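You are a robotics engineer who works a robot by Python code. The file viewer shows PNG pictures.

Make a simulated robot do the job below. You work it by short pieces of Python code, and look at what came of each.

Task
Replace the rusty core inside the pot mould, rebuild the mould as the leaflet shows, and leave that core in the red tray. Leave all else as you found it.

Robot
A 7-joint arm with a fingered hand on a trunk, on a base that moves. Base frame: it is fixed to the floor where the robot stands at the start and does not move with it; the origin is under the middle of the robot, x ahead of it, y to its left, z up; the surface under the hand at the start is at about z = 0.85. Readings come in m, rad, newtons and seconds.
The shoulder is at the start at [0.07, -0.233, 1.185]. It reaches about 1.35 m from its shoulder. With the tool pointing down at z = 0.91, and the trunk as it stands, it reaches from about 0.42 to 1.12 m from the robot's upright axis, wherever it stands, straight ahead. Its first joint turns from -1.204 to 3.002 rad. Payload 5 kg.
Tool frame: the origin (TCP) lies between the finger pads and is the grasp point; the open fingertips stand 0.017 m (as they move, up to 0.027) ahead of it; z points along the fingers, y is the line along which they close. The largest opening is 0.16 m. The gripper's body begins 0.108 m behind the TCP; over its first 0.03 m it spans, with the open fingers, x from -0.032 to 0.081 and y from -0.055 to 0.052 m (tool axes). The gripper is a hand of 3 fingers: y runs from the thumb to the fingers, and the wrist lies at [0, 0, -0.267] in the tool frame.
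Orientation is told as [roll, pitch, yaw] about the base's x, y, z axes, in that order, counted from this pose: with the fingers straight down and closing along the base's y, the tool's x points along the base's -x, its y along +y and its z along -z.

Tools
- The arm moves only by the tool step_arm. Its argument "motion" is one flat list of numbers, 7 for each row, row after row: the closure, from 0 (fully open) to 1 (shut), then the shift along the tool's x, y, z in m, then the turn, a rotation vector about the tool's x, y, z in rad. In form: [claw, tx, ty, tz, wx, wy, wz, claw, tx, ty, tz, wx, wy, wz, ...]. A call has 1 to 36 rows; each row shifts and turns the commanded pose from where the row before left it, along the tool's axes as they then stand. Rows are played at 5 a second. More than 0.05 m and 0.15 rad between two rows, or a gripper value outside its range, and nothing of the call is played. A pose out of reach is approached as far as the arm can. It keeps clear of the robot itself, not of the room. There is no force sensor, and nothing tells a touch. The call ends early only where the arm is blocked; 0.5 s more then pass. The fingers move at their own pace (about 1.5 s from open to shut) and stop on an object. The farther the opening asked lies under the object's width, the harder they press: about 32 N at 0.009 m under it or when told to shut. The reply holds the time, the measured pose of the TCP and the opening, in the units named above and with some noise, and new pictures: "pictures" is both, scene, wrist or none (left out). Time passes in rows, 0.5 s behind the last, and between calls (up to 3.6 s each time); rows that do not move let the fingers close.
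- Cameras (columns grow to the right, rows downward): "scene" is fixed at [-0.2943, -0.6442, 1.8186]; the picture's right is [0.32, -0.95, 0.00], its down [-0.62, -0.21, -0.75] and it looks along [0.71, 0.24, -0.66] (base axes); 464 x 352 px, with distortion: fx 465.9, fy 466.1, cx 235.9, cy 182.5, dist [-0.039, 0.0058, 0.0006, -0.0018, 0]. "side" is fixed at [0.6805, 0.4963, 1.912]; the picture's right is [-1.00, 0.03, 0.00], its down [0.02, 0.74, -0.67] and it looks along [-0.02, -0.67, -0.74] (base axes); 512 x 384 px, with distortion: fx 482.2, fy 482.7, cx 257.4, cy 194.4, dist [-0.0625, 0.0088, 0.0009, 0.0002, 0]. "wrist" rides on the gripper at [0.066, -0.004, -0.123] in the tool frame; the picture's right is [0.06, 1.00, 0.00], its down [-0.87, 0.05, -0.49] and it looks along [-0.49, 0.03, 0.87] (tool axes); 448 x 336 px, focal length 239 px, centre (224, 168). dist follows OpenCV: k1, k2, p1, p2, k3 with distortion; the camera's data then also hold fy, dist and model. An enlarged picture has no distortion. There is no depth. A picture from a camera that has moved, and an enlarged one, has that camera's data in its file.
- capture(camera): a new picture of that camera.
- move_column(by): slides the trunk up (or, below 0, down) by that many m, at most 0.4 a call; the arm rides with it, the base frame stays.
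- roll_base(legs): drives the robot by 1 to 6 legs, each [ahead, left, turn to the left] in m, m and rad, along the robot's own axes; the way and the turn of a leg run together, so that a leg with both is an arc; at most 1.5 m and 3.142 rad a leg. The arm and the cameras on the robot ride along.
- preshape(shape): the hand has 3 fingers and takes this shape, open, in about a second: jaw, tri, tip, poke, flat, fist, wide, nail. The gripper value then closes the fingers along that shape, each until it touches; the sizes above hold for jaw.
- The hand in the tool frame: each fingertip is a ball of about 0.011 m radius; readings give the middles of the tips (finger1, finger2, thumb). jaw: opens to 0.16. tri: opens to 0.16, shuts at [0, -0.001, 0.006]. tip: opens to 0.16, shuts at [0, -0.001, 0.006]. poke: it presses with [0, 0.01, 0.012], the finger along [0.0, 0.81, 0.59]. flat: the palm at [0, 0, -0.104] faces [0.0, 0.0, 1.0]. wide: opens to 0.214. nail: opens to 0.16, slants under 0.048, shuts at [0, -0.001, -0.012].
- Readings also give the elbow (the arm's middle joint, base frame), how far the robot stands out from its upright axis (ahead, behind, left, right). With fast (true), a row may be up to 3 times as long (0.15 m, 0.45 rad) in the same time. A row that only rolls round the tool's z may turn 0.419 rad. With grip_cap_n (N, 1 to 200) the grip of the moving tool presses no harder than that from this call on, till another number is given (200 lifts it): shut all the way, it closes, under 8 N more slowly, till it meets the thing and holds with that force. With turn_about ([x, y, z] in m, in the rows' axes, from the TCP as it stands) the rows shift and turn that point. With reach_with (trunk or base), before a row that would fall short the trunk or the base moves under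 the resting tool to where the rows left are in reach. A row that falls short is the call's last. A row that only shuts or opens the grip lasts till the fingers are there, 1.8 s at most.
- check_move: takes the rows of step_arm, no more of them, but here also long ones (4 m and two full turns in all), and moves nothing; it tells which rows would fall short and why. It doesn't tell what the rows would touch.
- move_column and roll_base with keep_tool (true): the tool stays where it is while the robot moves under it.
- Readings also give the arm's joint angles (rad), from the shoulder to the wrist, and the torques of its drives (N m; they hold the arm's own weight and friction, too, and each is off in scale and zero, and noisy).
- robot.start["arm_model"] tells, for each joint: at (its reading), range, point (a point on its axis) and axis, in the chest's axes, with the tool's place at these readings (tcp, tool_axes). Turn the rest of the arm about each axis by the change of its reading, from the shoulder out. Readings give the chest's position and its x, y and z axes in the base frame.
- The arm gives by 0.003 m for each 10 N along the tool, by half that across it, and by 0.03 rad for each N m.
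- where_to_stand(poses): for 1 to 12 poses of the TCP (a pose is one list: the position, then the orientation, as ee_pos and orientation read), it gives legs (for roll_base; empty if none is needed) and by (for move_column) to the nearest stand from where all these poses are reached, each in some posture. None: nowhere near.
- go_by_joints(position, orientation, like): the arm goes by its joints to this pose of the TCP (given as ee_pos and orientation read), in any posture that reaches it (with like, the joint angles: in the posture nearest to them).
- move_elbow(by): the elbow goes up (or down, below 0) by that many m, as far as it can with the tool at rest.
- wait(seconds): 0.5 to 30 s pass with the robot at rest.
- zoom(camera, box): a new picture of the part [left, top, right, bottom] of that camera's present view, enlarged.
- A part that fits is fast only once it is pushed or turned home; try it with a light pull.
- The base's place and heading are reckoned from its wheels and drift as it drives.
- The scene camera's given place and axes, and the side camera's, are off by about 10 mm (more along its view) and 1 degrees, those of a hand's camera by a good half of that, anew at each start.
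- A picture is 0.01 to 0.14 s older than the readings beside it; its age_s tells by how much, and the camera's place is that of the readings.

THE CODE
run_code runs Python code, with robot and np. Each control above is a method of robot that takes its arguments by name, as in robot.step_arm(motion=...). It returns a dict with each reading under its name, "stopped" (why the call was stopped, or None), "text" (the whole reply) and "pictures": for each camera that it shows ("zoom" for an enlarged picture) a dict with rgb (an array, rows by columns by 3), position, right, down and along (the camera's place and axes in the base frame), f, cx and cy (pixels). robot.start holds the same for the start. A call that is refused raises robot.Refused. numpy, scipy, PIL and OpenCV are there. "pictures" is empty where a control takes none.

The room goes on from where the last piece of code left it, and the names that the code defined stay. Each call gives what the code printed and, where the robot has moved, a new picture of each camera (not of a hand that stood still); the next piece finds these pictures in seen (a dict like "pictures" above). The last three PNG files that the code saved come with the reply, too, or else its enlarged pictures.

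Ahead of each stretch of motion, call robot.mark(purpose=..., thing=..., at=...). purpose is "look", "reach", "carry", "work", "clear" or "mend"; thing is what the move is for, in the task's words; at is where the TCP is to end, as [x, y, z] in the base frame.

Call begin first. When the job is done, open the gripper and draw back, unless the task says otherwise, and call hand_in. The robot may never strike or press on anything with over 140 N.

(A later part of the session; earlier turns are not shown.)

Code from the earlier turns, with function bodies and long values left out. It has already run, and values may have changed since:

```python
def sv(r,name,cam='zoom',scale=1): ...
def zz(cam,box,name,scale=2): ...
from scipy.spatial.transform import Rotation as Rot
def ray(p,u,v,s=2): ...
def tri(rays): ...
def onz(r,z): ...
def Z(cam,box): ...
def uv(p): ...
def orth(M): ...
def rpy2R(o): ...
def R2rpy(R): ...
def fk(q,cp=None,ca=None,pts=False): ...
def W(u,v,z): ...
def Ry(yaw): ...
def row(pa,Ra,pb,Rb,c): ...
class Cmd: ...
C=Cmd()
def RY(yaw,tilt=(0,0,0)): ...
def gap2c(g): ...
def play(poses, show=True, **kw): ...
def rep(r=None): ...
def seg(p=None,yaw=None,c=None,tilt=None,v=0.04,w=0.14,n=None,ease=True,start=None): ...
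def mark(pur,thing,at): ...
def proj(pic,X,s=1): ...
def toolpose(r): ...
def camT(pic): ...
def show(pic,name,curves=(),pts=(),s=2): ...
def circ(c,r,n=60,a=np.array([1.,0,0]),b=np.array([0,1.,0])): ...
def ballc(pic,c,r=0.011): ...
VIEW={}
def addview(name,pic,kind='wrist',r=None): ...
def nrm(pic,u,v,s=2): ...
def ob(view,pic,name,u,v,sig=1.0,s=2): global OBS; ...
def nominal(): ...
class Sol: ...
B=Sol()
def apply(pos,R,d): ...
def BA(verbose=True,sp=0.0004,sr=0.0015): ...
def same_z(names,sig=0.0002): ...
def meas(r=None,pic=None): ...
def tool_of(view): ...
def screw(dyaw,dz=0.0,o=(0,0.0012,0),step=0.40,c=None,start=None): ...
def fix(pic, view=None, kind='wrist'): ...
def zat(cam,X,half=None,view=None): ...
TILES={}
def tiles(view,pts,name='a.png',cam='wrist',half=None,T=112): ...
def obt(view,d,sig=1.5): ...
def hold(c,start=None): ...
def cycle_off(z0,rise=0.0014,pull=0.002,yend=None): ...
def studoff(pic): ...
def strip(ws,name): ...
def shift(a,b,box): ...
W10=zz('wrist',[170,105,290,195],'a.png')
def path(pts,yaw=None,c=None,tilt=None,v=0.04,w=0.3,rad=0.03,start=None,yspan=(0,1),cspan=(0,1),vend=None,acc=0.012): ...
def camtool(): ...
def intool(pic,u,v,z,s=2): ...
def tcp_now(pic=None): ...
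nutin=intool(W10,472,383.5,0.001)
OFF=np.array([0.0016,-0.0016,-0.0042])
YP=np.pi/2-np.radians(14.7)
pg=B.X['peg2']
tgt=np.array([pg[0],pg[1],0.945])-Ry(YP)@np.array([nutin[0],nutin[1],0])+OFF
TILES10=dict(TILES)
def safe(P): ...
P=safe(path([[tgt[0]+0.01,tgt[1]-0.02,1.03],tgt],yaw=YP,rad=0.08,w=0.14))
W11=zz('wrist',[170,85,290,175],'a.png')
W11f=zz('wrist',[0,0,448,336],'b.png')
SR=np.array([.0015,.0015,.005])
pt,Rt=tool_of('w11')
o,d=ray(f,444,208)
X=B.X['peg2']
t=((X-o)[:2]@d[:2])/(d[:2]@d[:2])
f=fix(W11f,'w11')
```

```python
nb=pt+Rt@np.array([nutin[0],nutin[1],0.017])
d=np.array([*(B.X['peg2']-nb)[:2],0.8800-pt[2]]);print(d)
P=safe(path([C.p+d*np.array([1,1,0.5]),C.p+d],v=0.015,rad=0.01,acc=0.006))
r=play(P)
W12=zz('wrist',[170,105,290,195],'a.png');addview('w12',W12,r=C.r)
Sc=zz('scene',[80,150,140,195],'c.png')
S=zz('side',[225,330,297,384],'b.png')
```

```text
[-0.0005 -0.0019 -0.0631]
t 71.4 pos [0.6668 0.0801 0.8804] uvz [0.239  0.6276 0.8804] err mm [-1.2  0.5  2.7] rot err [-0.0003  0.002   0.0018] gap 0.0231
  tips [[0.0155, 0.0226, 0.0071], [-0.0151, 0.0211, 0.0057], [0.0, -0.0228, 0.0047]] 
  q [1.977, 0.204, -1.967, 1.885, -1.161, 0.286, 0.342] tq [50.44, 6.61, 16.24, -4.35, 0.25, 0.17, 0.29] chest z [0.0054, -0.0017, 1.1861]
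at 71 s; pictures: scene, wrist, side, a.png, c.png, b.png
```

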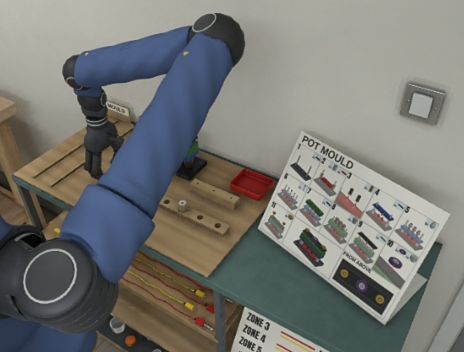

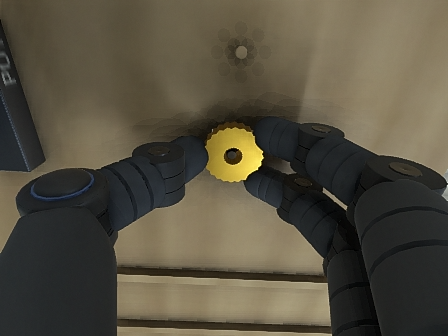

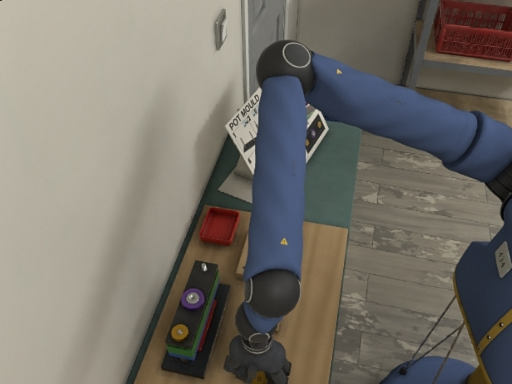

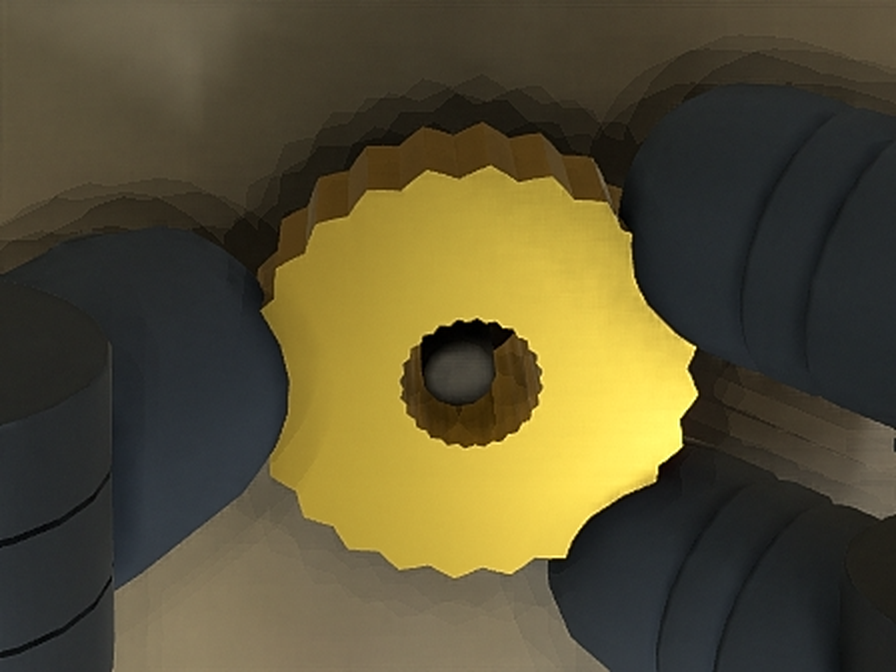

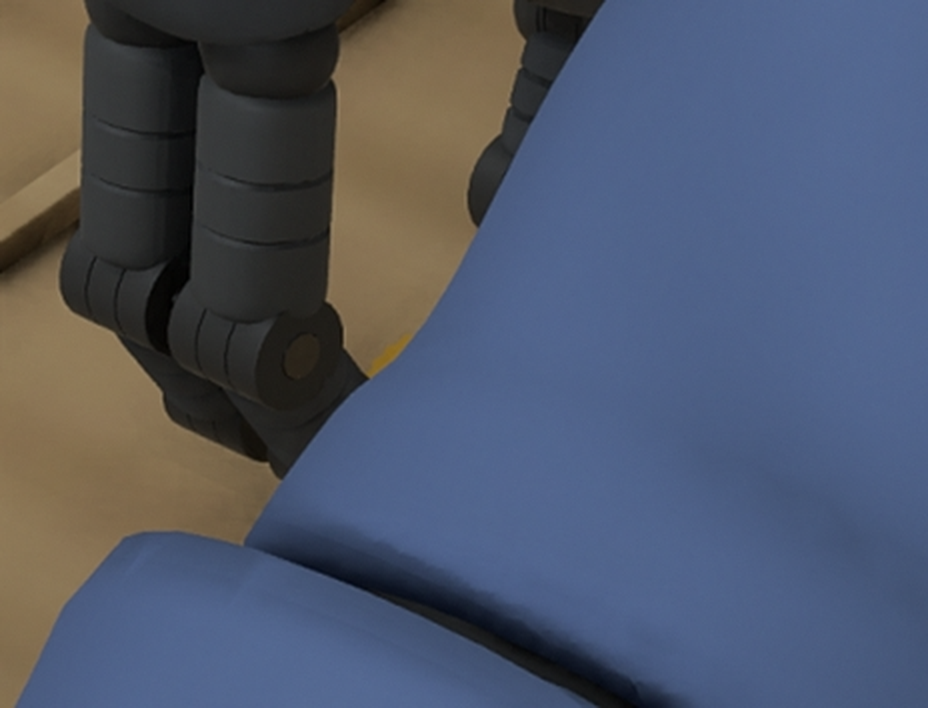

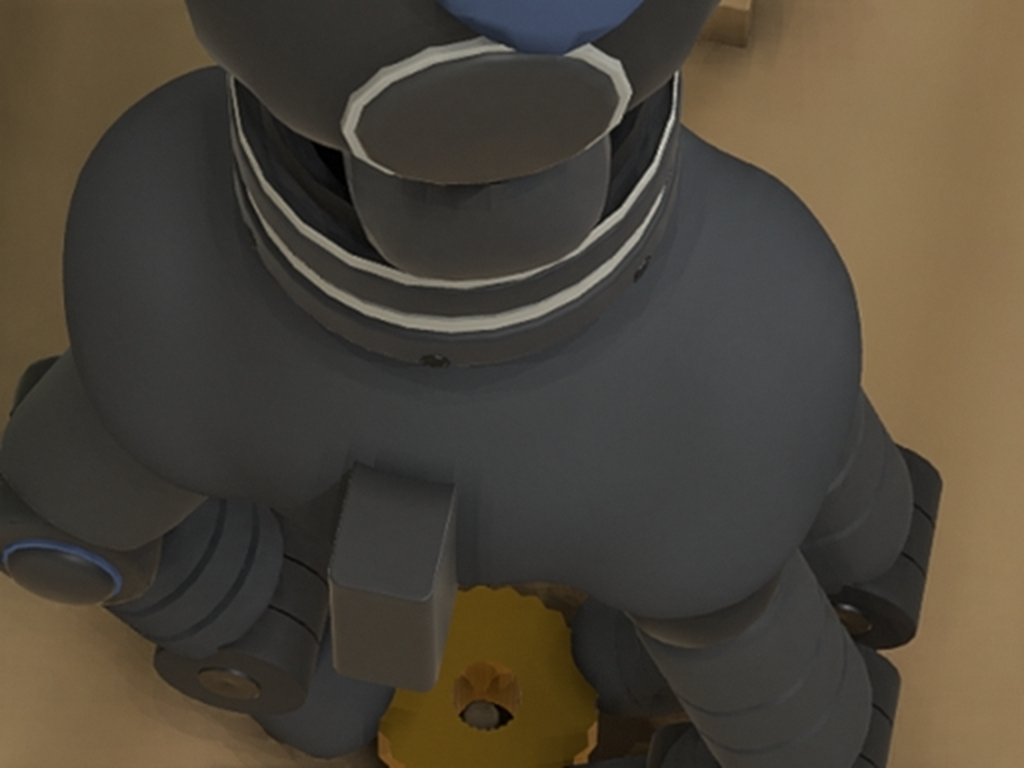

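```python
P=[(C.p+np.array([0,0,-0.0015]),C.yaw,C.tilt,1.0)];P+=hold(gap2c(0.044),P[-1])
mark('clear','right-hand nut of the pot mould',C.p)
r=play(P,show=False);NUT_A_CMD=C.p.copy();rep()
W13=zz('wrist',[170,105,290,195],'c.png')
OFF=np.array([0.001,-0.0016,-0.003])
sB=B.X['studB'].copy();yB=-1.35
tgt=np.array([sB[0],sB[1],1.022])-Ry(yB)@np.array([0.0005,0.0015,0])+OFF
mark('reach','left-hand nut of the pot mould',[sB[0],sB[1],1.0])
P=safe(path([[C.p[0],C.p[1],1.055],[tgt[0],tgt[1],1.055],tgt],yaw=yB,c=gap2c(0.05),rad=0.06,w=0.145,yspan=(0.05,0.95)));print(len(P))
r=play(P)
W14=zz('wrist',[170,105,290,195],'a.png');addview('w14',W14,r=C.r)
W14f=zz('wrist',[0,0,448,336],'b.png')
```

```text
t 72.7 pos [0.6684 0.08   0.8799] uvz [0.2393 0.6292 0.8799] err mm [0.4 0.4 3.7] rot err [-0.0003  0.002   0.0018] gap 0.0419
  tips [[0.0157, 0.0325, 0.0066], [-0.0145, 0.032, 0.0065], [0.0, -0.0337, 0.0051]] 
  q [1.977, 0.204, -1.967, 1.883, -1.161, 0.286, 0.342] tq [49.74, 5.4, 16.59, -4.83, -0.02, -0.01, 0.23] chest z [0.0055, -0.0016, 1.1861]
27
t 78.5 pos [0.8243 0.0195 1.0241] uvz [0.2183 0.7951 1.0241] err mm [-0.7  0.1  5.1] rot err [ 0.0011  0.0012 -0.002 ] gap 0.0474
  tips [[0.0149, 0.0346, 0.0068], [-0.0152, 0.036, 0.0071], [0.0003, -0.0369, 0.0039]] 
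  q [2.145, 0.199, -2.073, 1.513, -1.232, 0.579, 2.623] tq [53.57, 6.89, 14.03, -8.97, 0.18, -0.09, 0.29] chest z [0.0046, -0.0025, 1.1836]
at 78 s; pictures: scene, wrist, side, c.png, a.png, b.png
```

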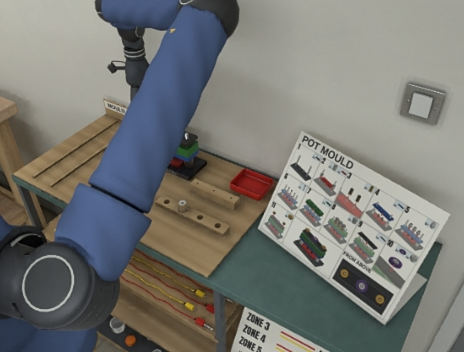

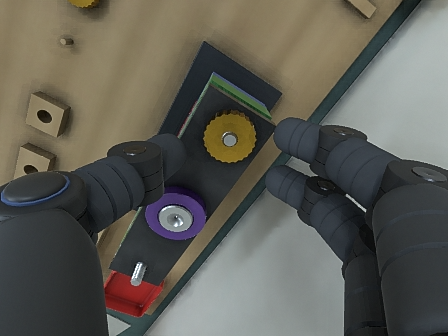

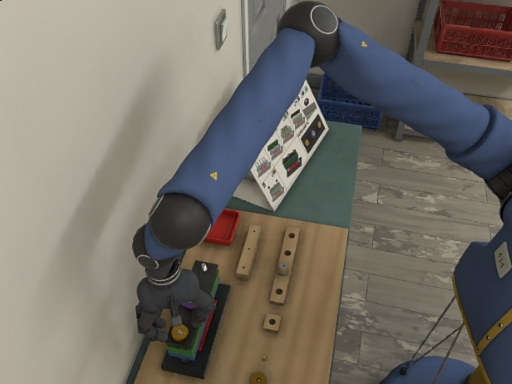

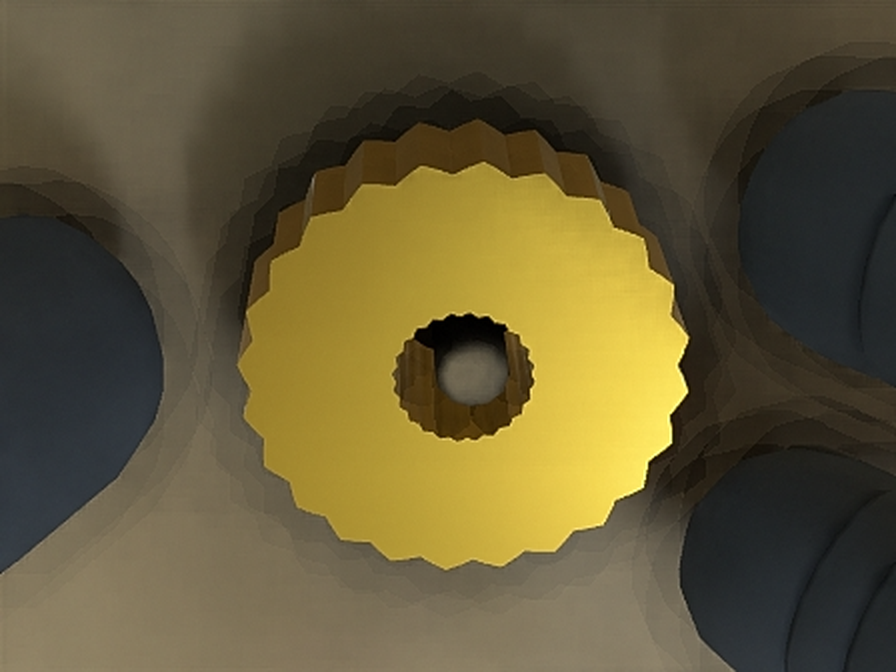

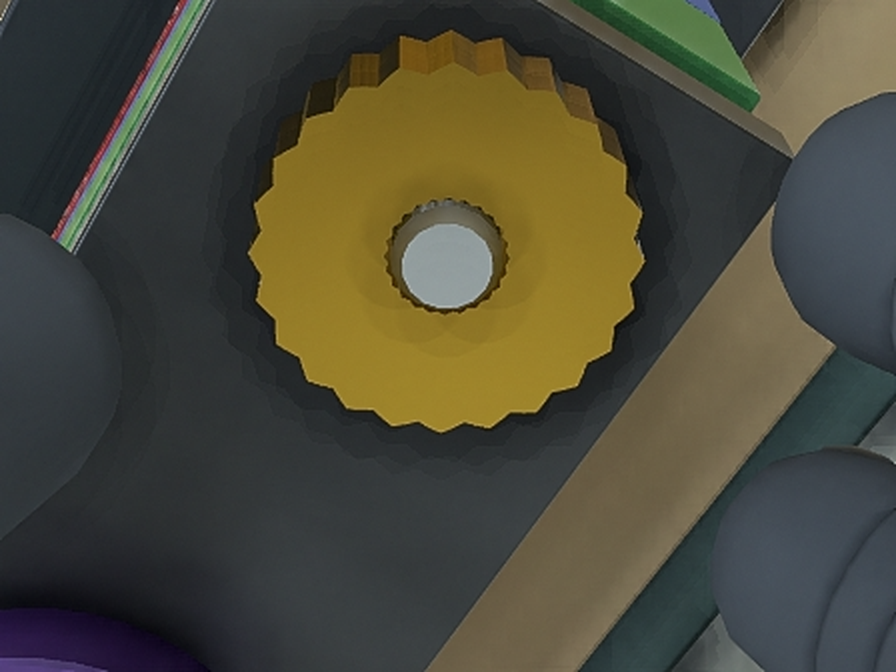

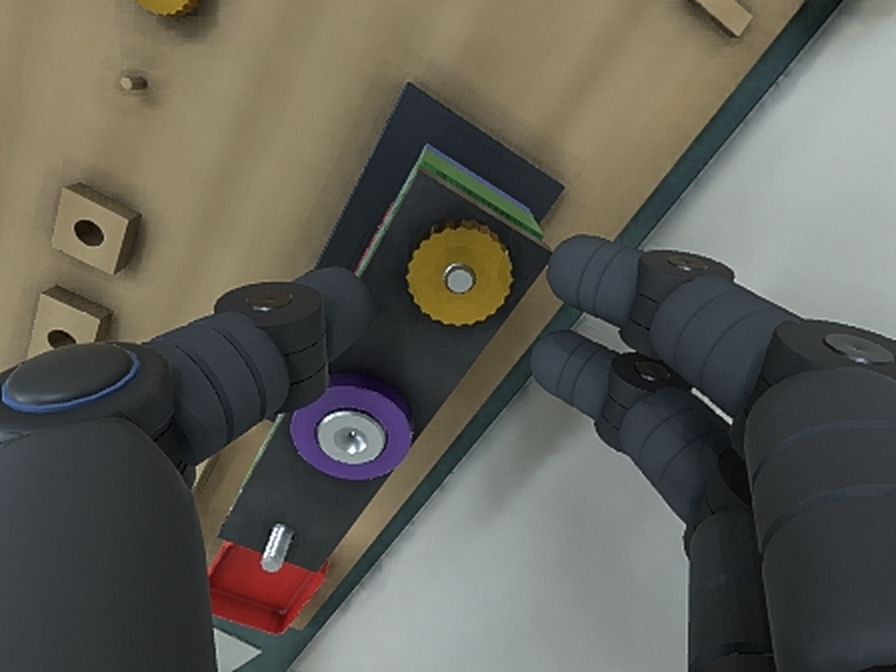

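```python
ob('w14',W14,'studB',447,266,1.5);ob('w14',W14,'topFB',793,157,4)
tiles('w14',{n:B.X[n] for n in ['peg1','block','baseNB','baseFB','topNB','topNA','studA','rack4']},'t.png')
```

```text
at 78 s; pictures: t.png
```

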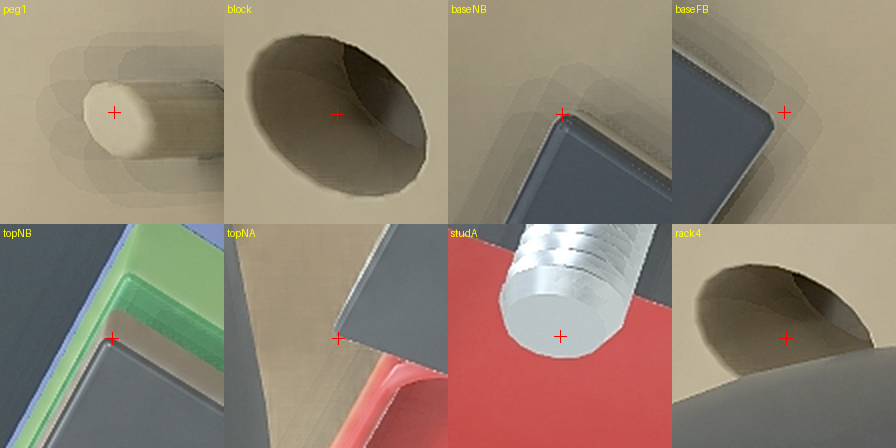

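```python
obt('w14',{'peg1':(118,120),'block':(337,116),'baseNB':(563,121),'baseFB':(776,125),'topNB':(107,341),'topNA':(334,335),'studA':(556,326)},3)
BA(False,sr=SR,sp=0.0006)
pt,Rt=tool_of('w14');print('tool',pt,'reading',C.r['ee_pos'],'stud in tool',Rt.T@(B.X['studB']-pt),'tilt',Rot.from_matrix(Rt@Ry(C.yaw).T).as_rotvec(),B.X['studB'],B.X['studA'])
tgt=B.X['studB']-Ry(C.yaw)@np.array([0.0003,0.0016,0]);tgt[2]=1.0012
d=tgt-pt;print(d)
P=seg(C.p+d,c=gap2c(0.042),n=3);P+=hold(1.0,P[-1])
r=play(P,grip_cap_n=30)
W15=zz('wrist',[170,105,290,195],'a.png');addview('w15',W15,r=C.r);print(studoff(W15))
S=zz('side',[145,300,225,360],'c.png')
```

```text
tool [0.8244 0.0196 1.0238] reading [0.8243, 0.0195, 1.0241] stud in tool [0.0021 0.0012 0.0229] tilt [-0.0011  0.0033 -0.002 ] [0.825  0.0219 1.0008] [ 0.7815 -0.1416  1.0009]
[-0.0009  0.0017 -0.0226]
t 80.6 pos [0.8238 0.0231 0.9998] uvz [0.2217 0.7937 0.9998] err mm [-0.3  2.   3.4] rot err [ 0.0011  0.0012 -0.002 ] gap 0.0265
  tips [[0.015, 0.0207, 0.0063], [-0.0153, 0.0231, 0.0062], [-0.0005, -0.0271, 0.0044]] 
  q [2.114, 0.199, -2.07, 1.524, -1.22, 0.546, 2.639] tq [52.41, 6.46, 13.65, -8.83, -0.04, 0.1, 0.27] chest z [0.0048, -0.0026, 1.1836]
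(array([443.3, 414.1]), 57.4)
at 81 s; pictures: scene, wrist, side, a.png, c.png
```

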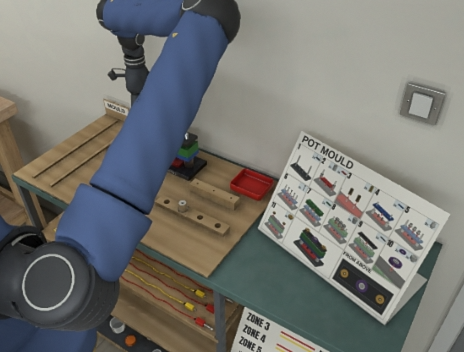

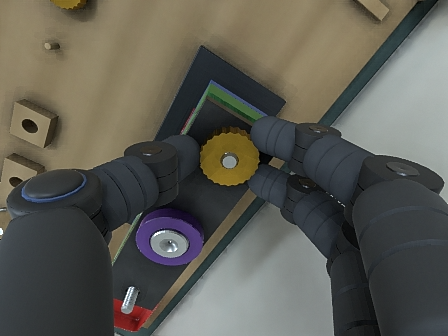

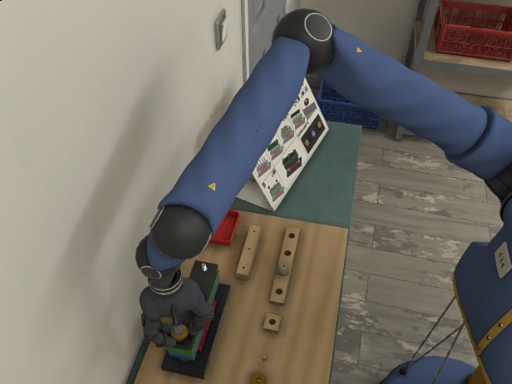

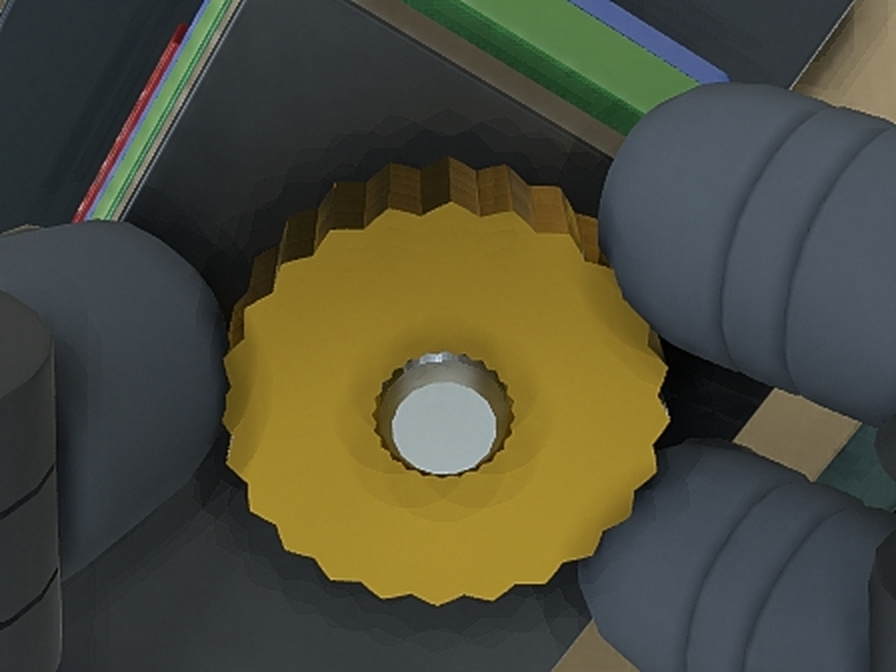

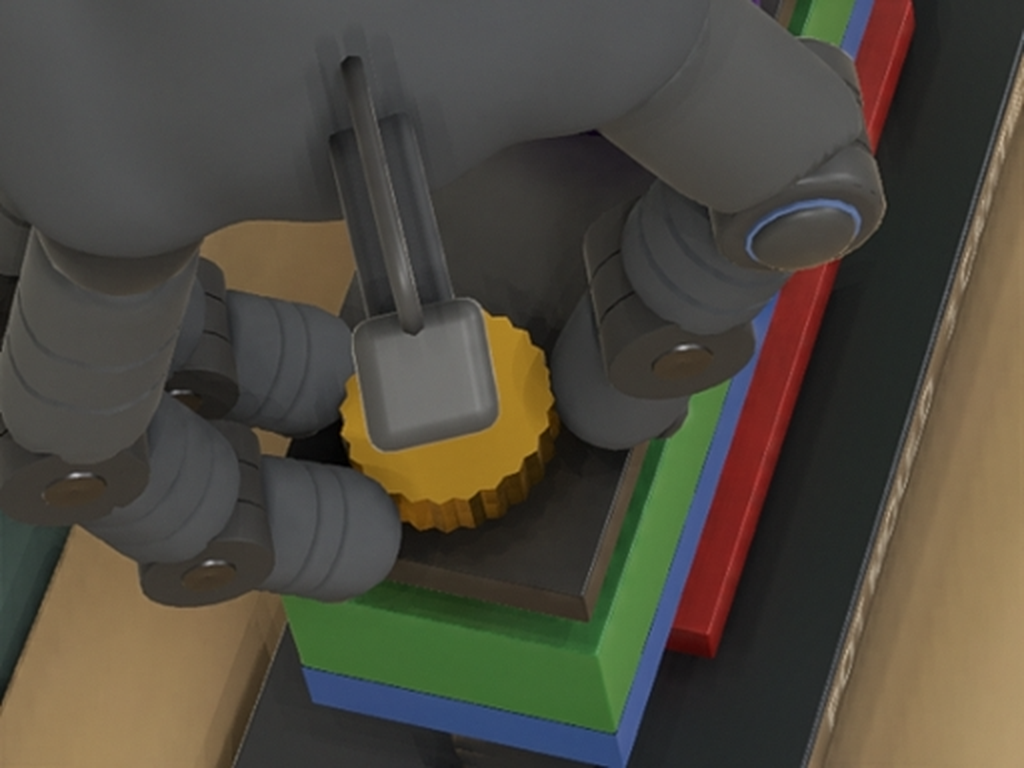

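```python
mark('work','left-hand nut of the pot mould',C.p)
o=(0.0003,0.0016,0)
P=[(C.p+np.array([0,-0.0009,0.0010]),C.yaw,C.tilt,1.0)]
P+=screw(1.6,0.0003,o=o,start=P[-1])
r=play(P,grip_cap_n=200)
W16=zz('wrist',[170,105,290,195],'a.png');print(studoff(W16))
```

```text
t 82.3 pos [0.8251 0.0209 0.9995] uvz [0.2199 0.7955 0.9995] err mm [-1.2  1.5  1.8] rot err [0.0049 0.0022 0.002 ] gap 0.0258
  tips [[0.0149, 0.0193, 0.0049], [-0.0143, 0.0212, 0.0062], [-0.0001, -0.024, 0.0045]] 
  q [2.215, 0.15, -2.243, 1.559, -1.019, 0.642, 1.117] tq [56.26, 7.97, 13.1, -12.68, -0.22, -0.84, 0.36] chest z [0.0048, -0.0025, 1.1838]
(array([454.4, 421.1]), 55.4)
at 82 s; pictures: scene, wrist, side, a.png
```

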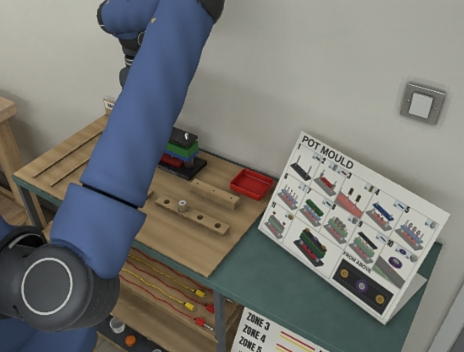

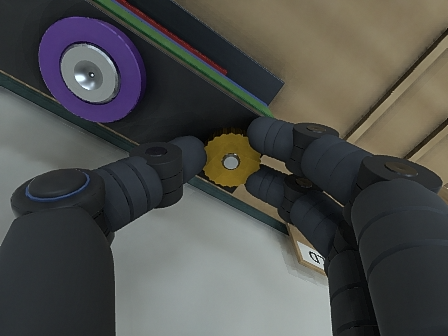

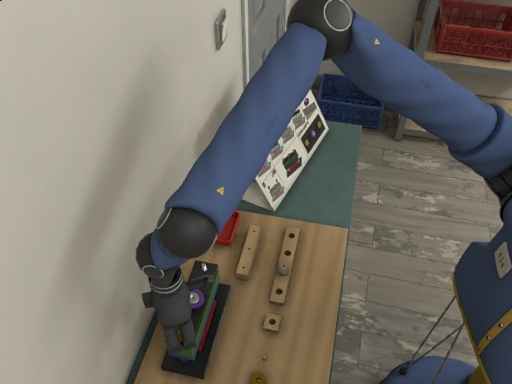

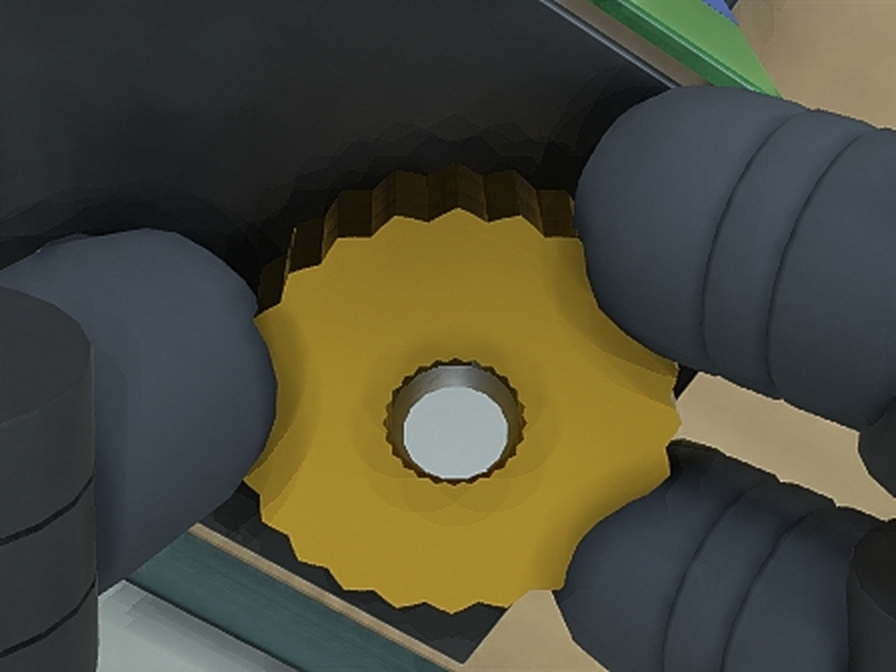

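```python
YLO,YHI=-1.35,4.05
def cyc(z0,y0,y1,dz,o,pull=0.0,gap=0.042):
    P=hold(gap2c(gap))
    P+=screw(y0-C.yaw,z0-C.p[2],o=o,start=P[-1],step=0.415)
    P+=hold(1.0,P[-1])
    Q=screw(y1-y0,dz,o=o,start=P[-1],step=0.415)
    if pull:
        for k in range(1,5):
            p,y,t,c=Q[-k];Q[-k]=(p+np.array([0,0,pull*(5-k)/4]),y,t,c)
    return P+Q
o=(0.0,0.0014,0)
r=play(screw(YHI-C.yaw,0.0009,o=o));Wk=zz('wrist',[170,105,290,195],'b.png');print(studoff(Wk));histB=[Wk]
rise=0.0013
r=play(cyc(0.9963+rise,YLO,YHI,0.0013,o));rise+=0.0013
Wk=zz('wrist',[170,105,290,195],'a.png');print(studoff(Wk));histB.append(Wk)
```

```text
t 85.2 pos [0.8245 0.0238 1.0004] uvz [0.2226 0.7943 1.0004] err mm [-0.3  2.2  1.8] rot err [-0.0046 -0.0018  0.0012] gap 0.0244
  tips [[0.0149, 0.0193, 0.0049], [-0.0143, 0.0212, 0.0062], [-0.0001, -0.024, 0.0045]] 
  q [2.379, -0.003, -2.557, 1.606, -0.567, 0.773, -2.454] tq [51.82, 13.05, 7.58, -14.36, -0.49, 0.43, 0.14] chest z [0.006, -0.0013, 1.1839]
(array([454.8, 420.6]), 49.4)
t 94.1 pos [0.8244 0.0229 1.0022] uvz [0.2217 0.7944 1.0022] err mm [-0.4  1.3  3.3] rot err [-0.0042  0.0004  0.0042] gap 0.0233
  tips [[0.0155, 0.0214, 0.0059], [-0.0143, 0.0212, 0.0062], [0.0001, -0.0234, 0.0058]] 
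  q [2.379, -0.007, -2.56, 1.604, -0.567, 0.778, -2.456] tq [53.82, 13.38, 7.11, -17.68, -0.25, -1.11, 0.12] chest z [0.0051, -0.0017, 1.1854]
(array([462.4, 411.5]), 42.0)
at 94 s; pictures: scene, wrist, side, b.png, a.png
```

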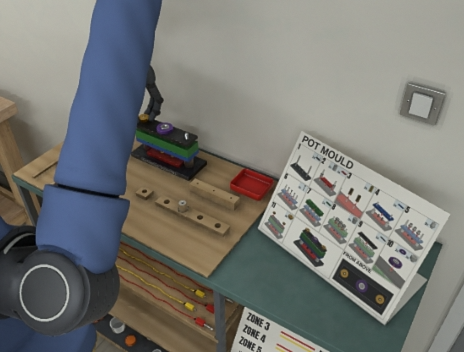

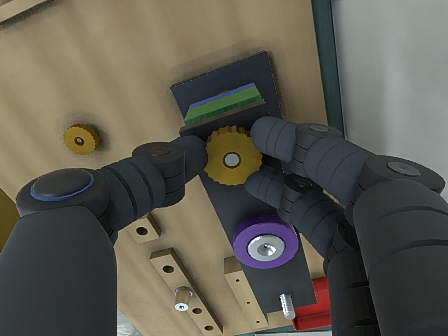

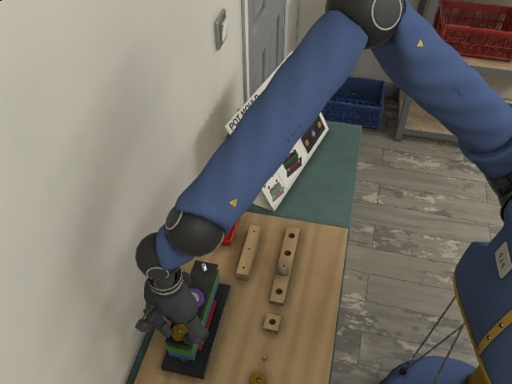

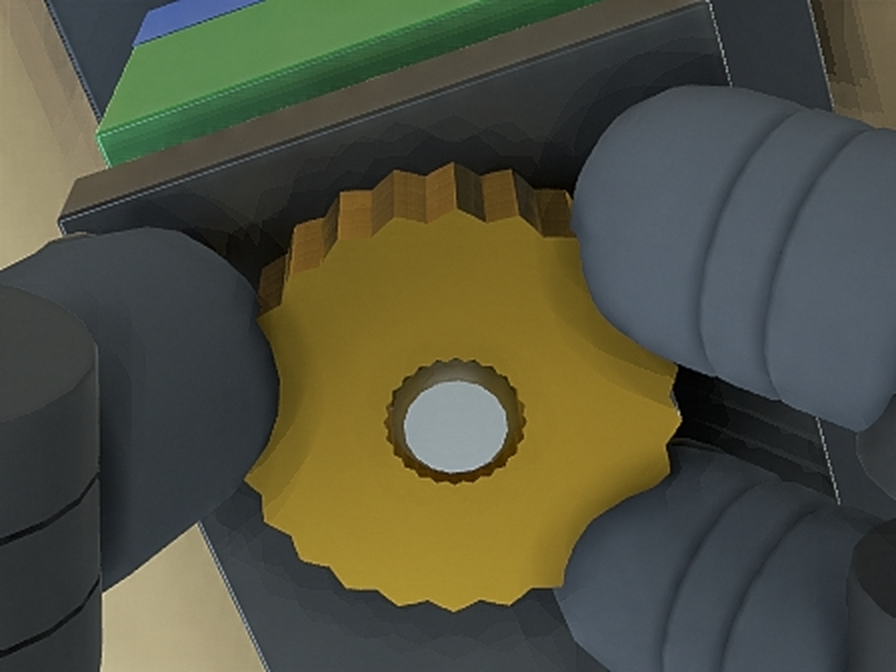

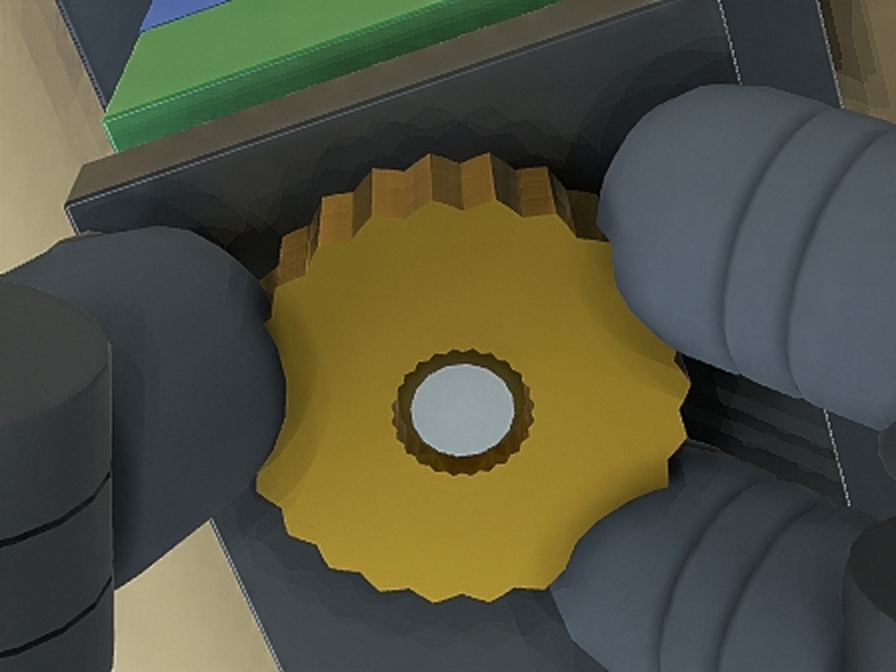

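```python
prev=42.0
for i in range(2):
    r=play(cyc(0.9963+rise,YLO,YHI,0.0013,o));rise+=0.0013
    Wk=zz('wrist',[170,105,290,195],'a.png');s=studoff(Wk);print(s);histB.append(Wk)
    if r['stopped'] or s is None or s[1] is None or not (abs(s[1]-prev+7.7)<3.5): break
    prev=s[1]
Sc=zz('scene',[125,100,215,180],'c.png')
```

```text
t 103.4 pos [0.8236 0.0239 1.0038] uvz [0.2224 0.7934 1.0038] err mm [-1.2  2.3  3.6] rot err [ 0.002  -0.0031 -0.0028] gap 0.0243
  tips [[0.0149, 0.0204, 0.0049], [-0.0153, 0.0224, 0.0059], [0.0007, -0.0224, 0.0038]] 
  q [2.382, -0.003, -2.56, 1.607, -0.56, 0.775, -2.445] tq [50.42, 12.74, 6.69, -14.3, -0.41, 0.01, 0.23] chest z [0.0053, -0.0018, 1.1853]
(array([460.6, 413.9]), 33.5)
t 112.5 pos [0.8227 0.0225 1.0049] uvz [0.2209 0.7928 1.0049] err mm [-2.1  0.9  3.4] rot err [ 0.0034 -0.0029 -0.0028] gap 0.0247
  tips [[0.0148, 0.0212, 0.0065], [-0.0144, 0.0212, 0.0054], [0.0007, -0.0224, 0.0038]] 
  q [2.388, -0.003, -2.566, 1.611, -0.552, 0.778, -2.442] tq [51.61, 12.46, 6.25, -15.52, -0.07, -0.27, 0.2] chest z [0.0048, -0.002, 1.1839]
(array([465. , 397.4]), 25.7)
at 113 s; pictures: scene, wrist, side, a.png, c.png
```

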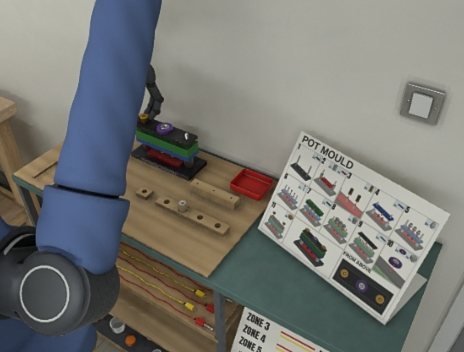

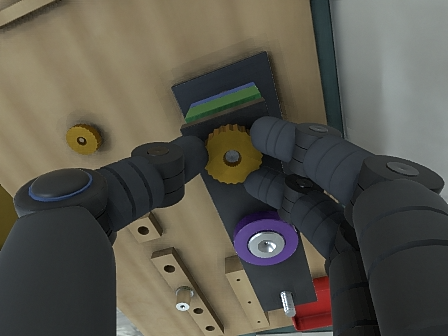

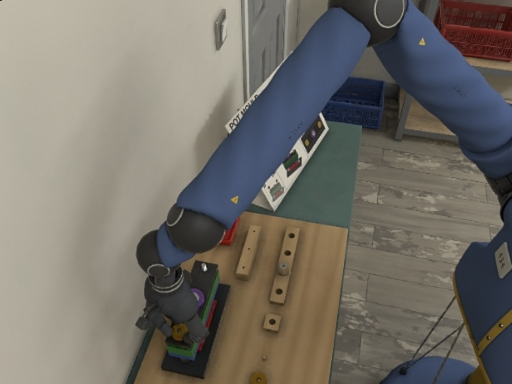

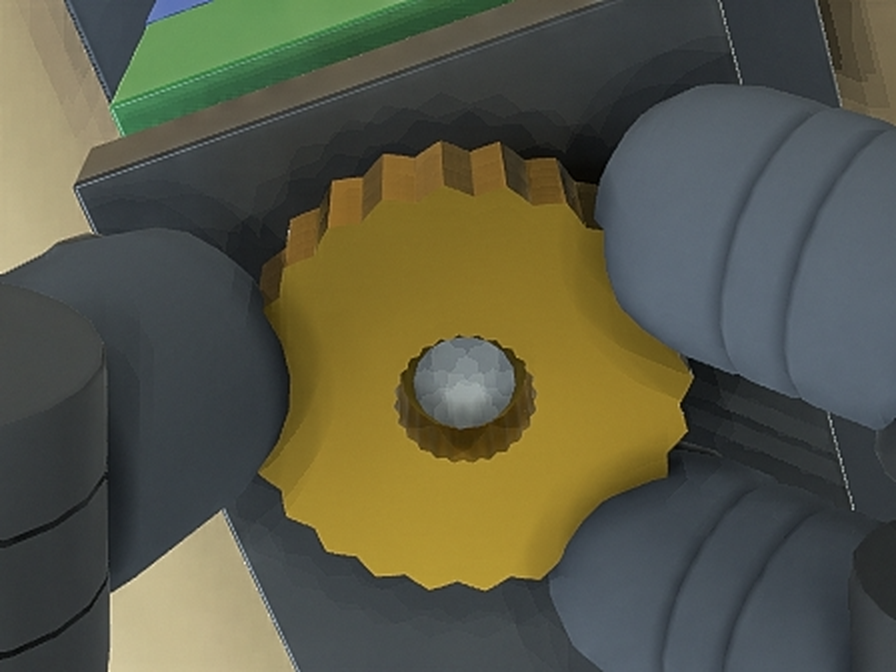

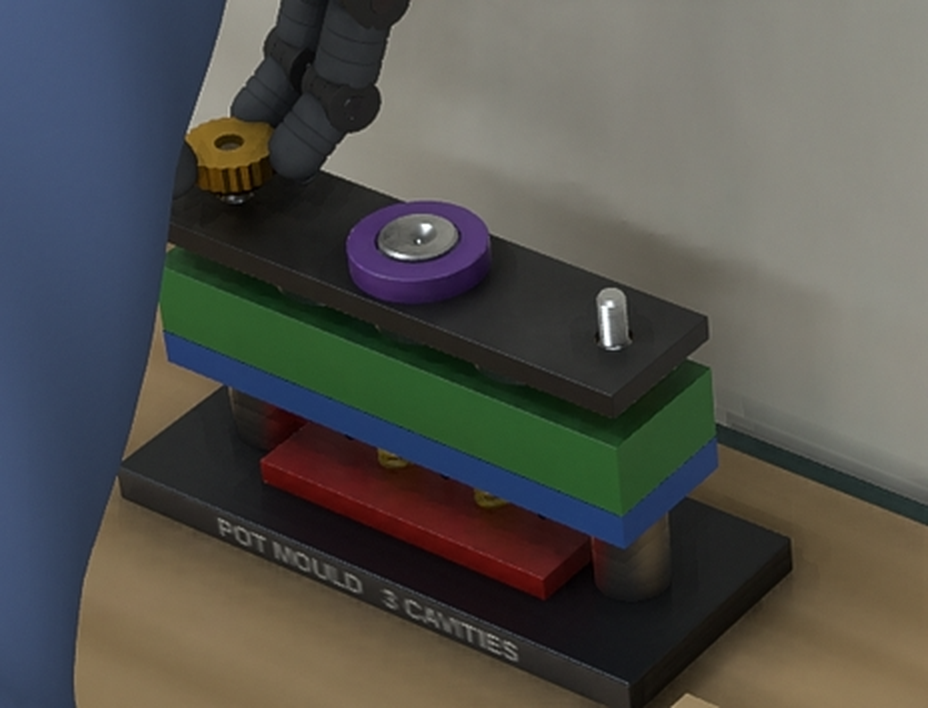

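```python
SC0=Sc
r=play(cyc(0.9960+rise,-1.65,3.75,0.0013,o,pull=0.004),grip_cap_n=22)
Wk=zz('wrist',[170,105,290,195],'a.png');s=studoff(Wk);print(s);histB.append(Wk)
Sc=zz('scene',[125,100,185,145],'c.png')
```

```text
t 121.3 pos [0.8229 0.0211 1.0102] uvz [0.2196 0.7934 1.0102] err mm [-2.2 -0.8  3.7] rot err [-0.0013  0.001  -0.0028] gap 0.0232
  tips [[0.0146, 0.0221, 0.0067], [-0.0153, 0.0223, 0.0062], [0.0004, -0.0229, 0.0049]] 
  q [2.391, -0.005, -2.56, 1.607, -0.562, 0.785, -2.147] tq [48.96, 12.24, 6.48, -13.13, 0.1, 0.11, 0.32] chest z [0.0051, -0.0013, 1.1852]
(array([470.4419, 380.7834]), None)
at 121 s; pictures: scene, wrist, side, a.png, c.png
```

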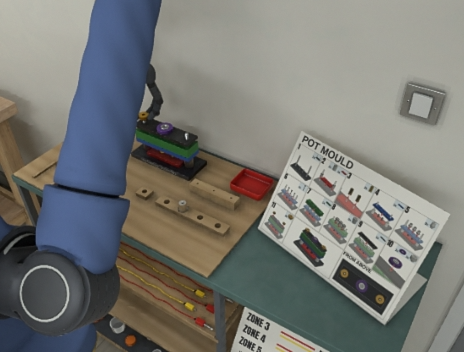

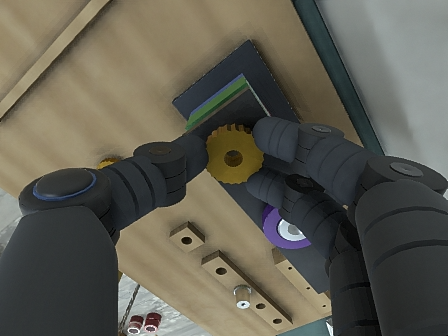

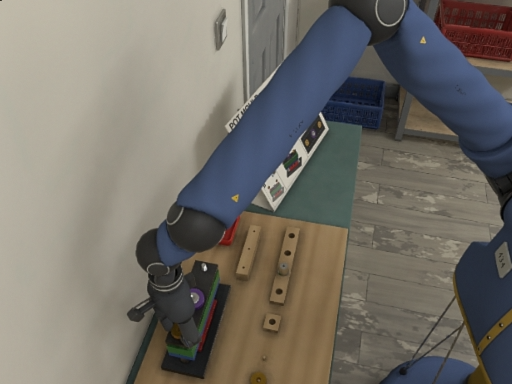

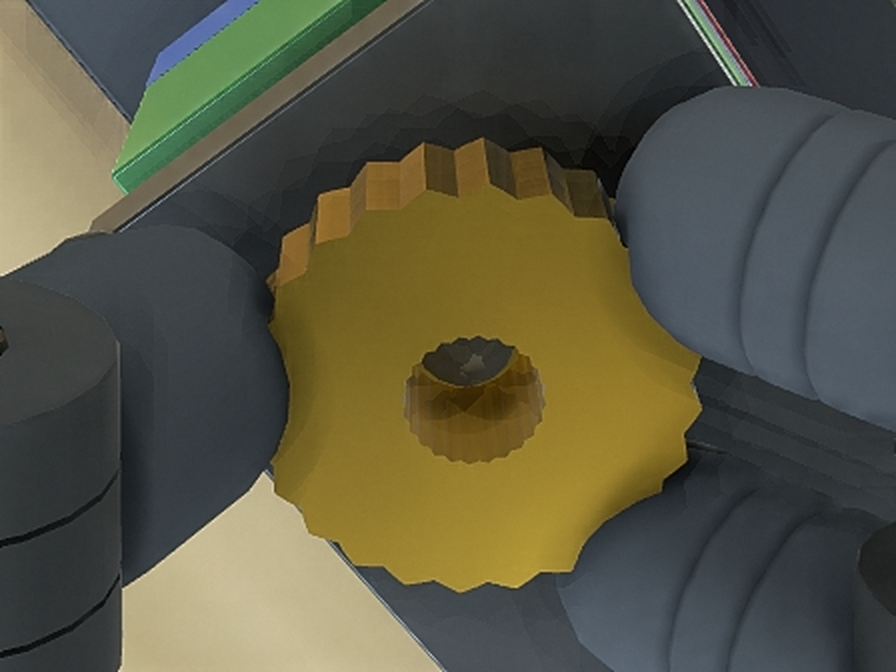

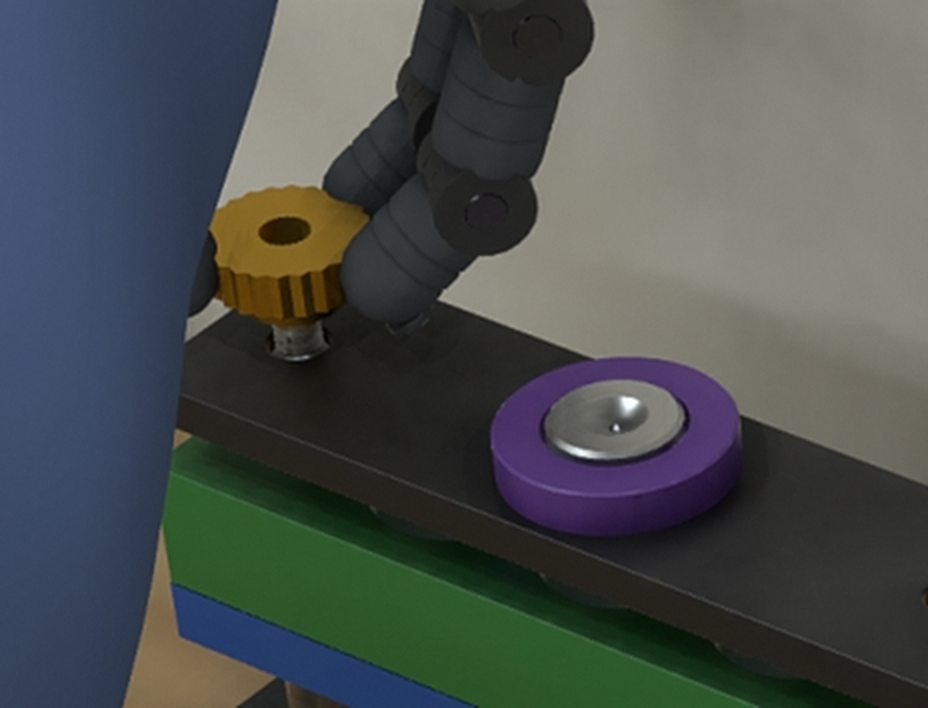

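```python
nutin=intool(Wk,474.5,400,0.0);print(nutin)
OFF=np.array([0.0004,-0.001,-0.002])
pg=B.X['peg1'];tgt=np.array([pg[0],pg[1],0.945])-Ry(YP)@np.array([nutin[0],nutin[1],0])+OFF
mark('carry','left-hand nut of the pot mould',[pg[0],pg[1],0.878])
P=seg(C.p+np.array([0,0,0.016]),n=3,ease=False)
P+=path([P[-1][0]+np.array([0,0,0.02]),[tgt[0]+0.02,tgt[1],1.035],tgt],yaw=YP,rad=0.07,w=0.145,start=P[-1])
P=safe(P);print(len(P))
r=play(P)
W17=zz('wrist',[170,85,290,175],'a.png');addview('w17',W17,r=C.r)
W17f=zz('wrist',[0,0,448,336],'b.png')
```

```text
[0.0007 0.0028 0.    ]
25
t 126.8 pos [0.6536 0.0276 0.9461] uvz [0.1849 0.6275 0.9461] err mm [-0.6  0.6  3.1] rot err [-0.004  -0.0002  0.0028] gap 0.0232
  tips [[0.0146, 0.0221, 0.0067], [-0.0153, 0.0223, 0.0062], [0.0004, -0.0229, 0.0049]] 
  q [2.089, 0.304, -1.955, 1.977, -1.182, 0.367, 0.332] tq [47.88, 4.45, 15.8, -6.42, 0.05, 0.05, 0.05] chest z [0.0051, -0.0017, 1.1852]
at 127 s; pictures: scene, wrist, side, a.png, b.png
```

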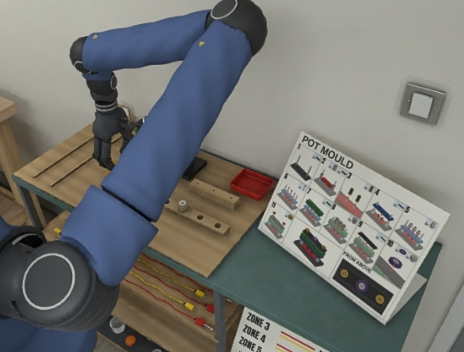

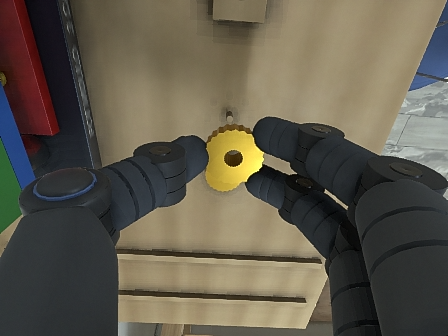

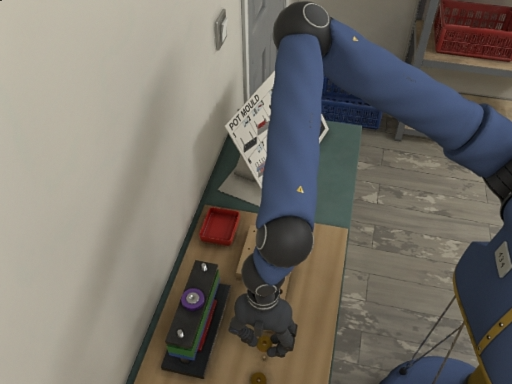

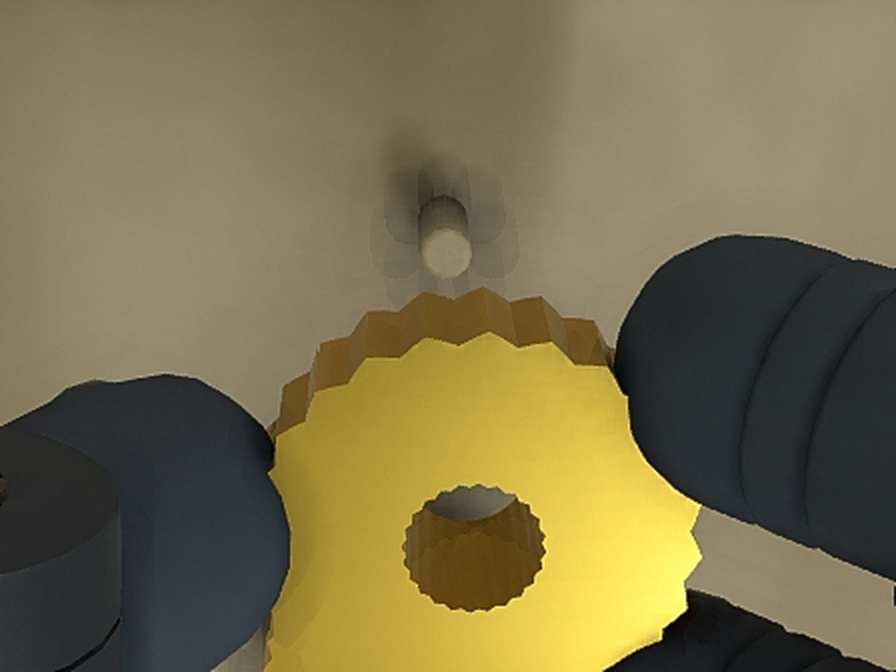

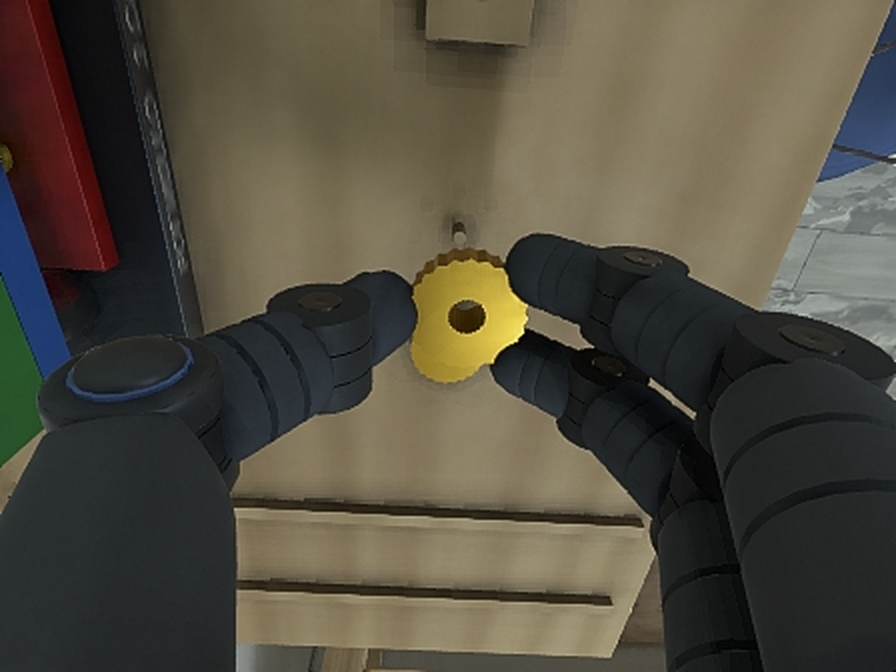

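```python
RL17=zz('wrist',[250,240,340,310],'b.png')
def locate(pic,u,v,z,s=2):
    # world point and the tool pose, both from the picture's own (adjusted) camera pose
    f=fix(pic);X=onz(ray(f,u,v,s),z);t,Rn=camtool();pos,R=camT(f);Rt=R@Rn.T;return X,pos-Rt@t,Rt
X,pt,Rt=locate(W17,446,253,0.874);print(X,pt,B.X['peg1'])
ob('w17',W17,'peg1',446,253,1.5)
nb=pt+Rt@np.array([nutin[0],nutin[1],0.016])
d=np.array([*(X-nb)[:2],0.8790-tcp_now()[2]]);print(d)
P=safe(path([C.p+d*np.array([1,1,0.5]),C.p+d],v=0.015,rad=0.01,acc=0.006))
r=play(P)
W18=zz('wrist',[170,105,290,195],'a.png')
S=zz('side',[230,330,302,384],'c.png')
```

```text
[0.6516 0.0265 0.874 ] [0.6541 0.0274 0.9471] [0.6509 0.028  0.8744]
[ 0.0004 -0.0008 -0.0676]
t 128.6 pos [0.6545 0.0259 0.8786] uvz [0.1835 0.6288 0.8786] err mm [-0.1 -0.3  3.2] rot err [-0.0038  0.0008  0.0028] gap 0.0232
  tips [[0.0146, 0.0221, 0.0067], [-0.0153, 0.0223, 0.0062], [0.0004, -0.0229, 0.0049]] 
  q [2.005, 0.291, -2.0, 1.977, -1.145, 0.265, 0.335] tq [48.78, 4.76, 16.8, -4.45, 0.09, -0.06, 0.22] chest z [0.0051, -0.0017, 1.1852]
at 129 s; pictures: scene, wrist, side, b.png, a.png, c.png
```

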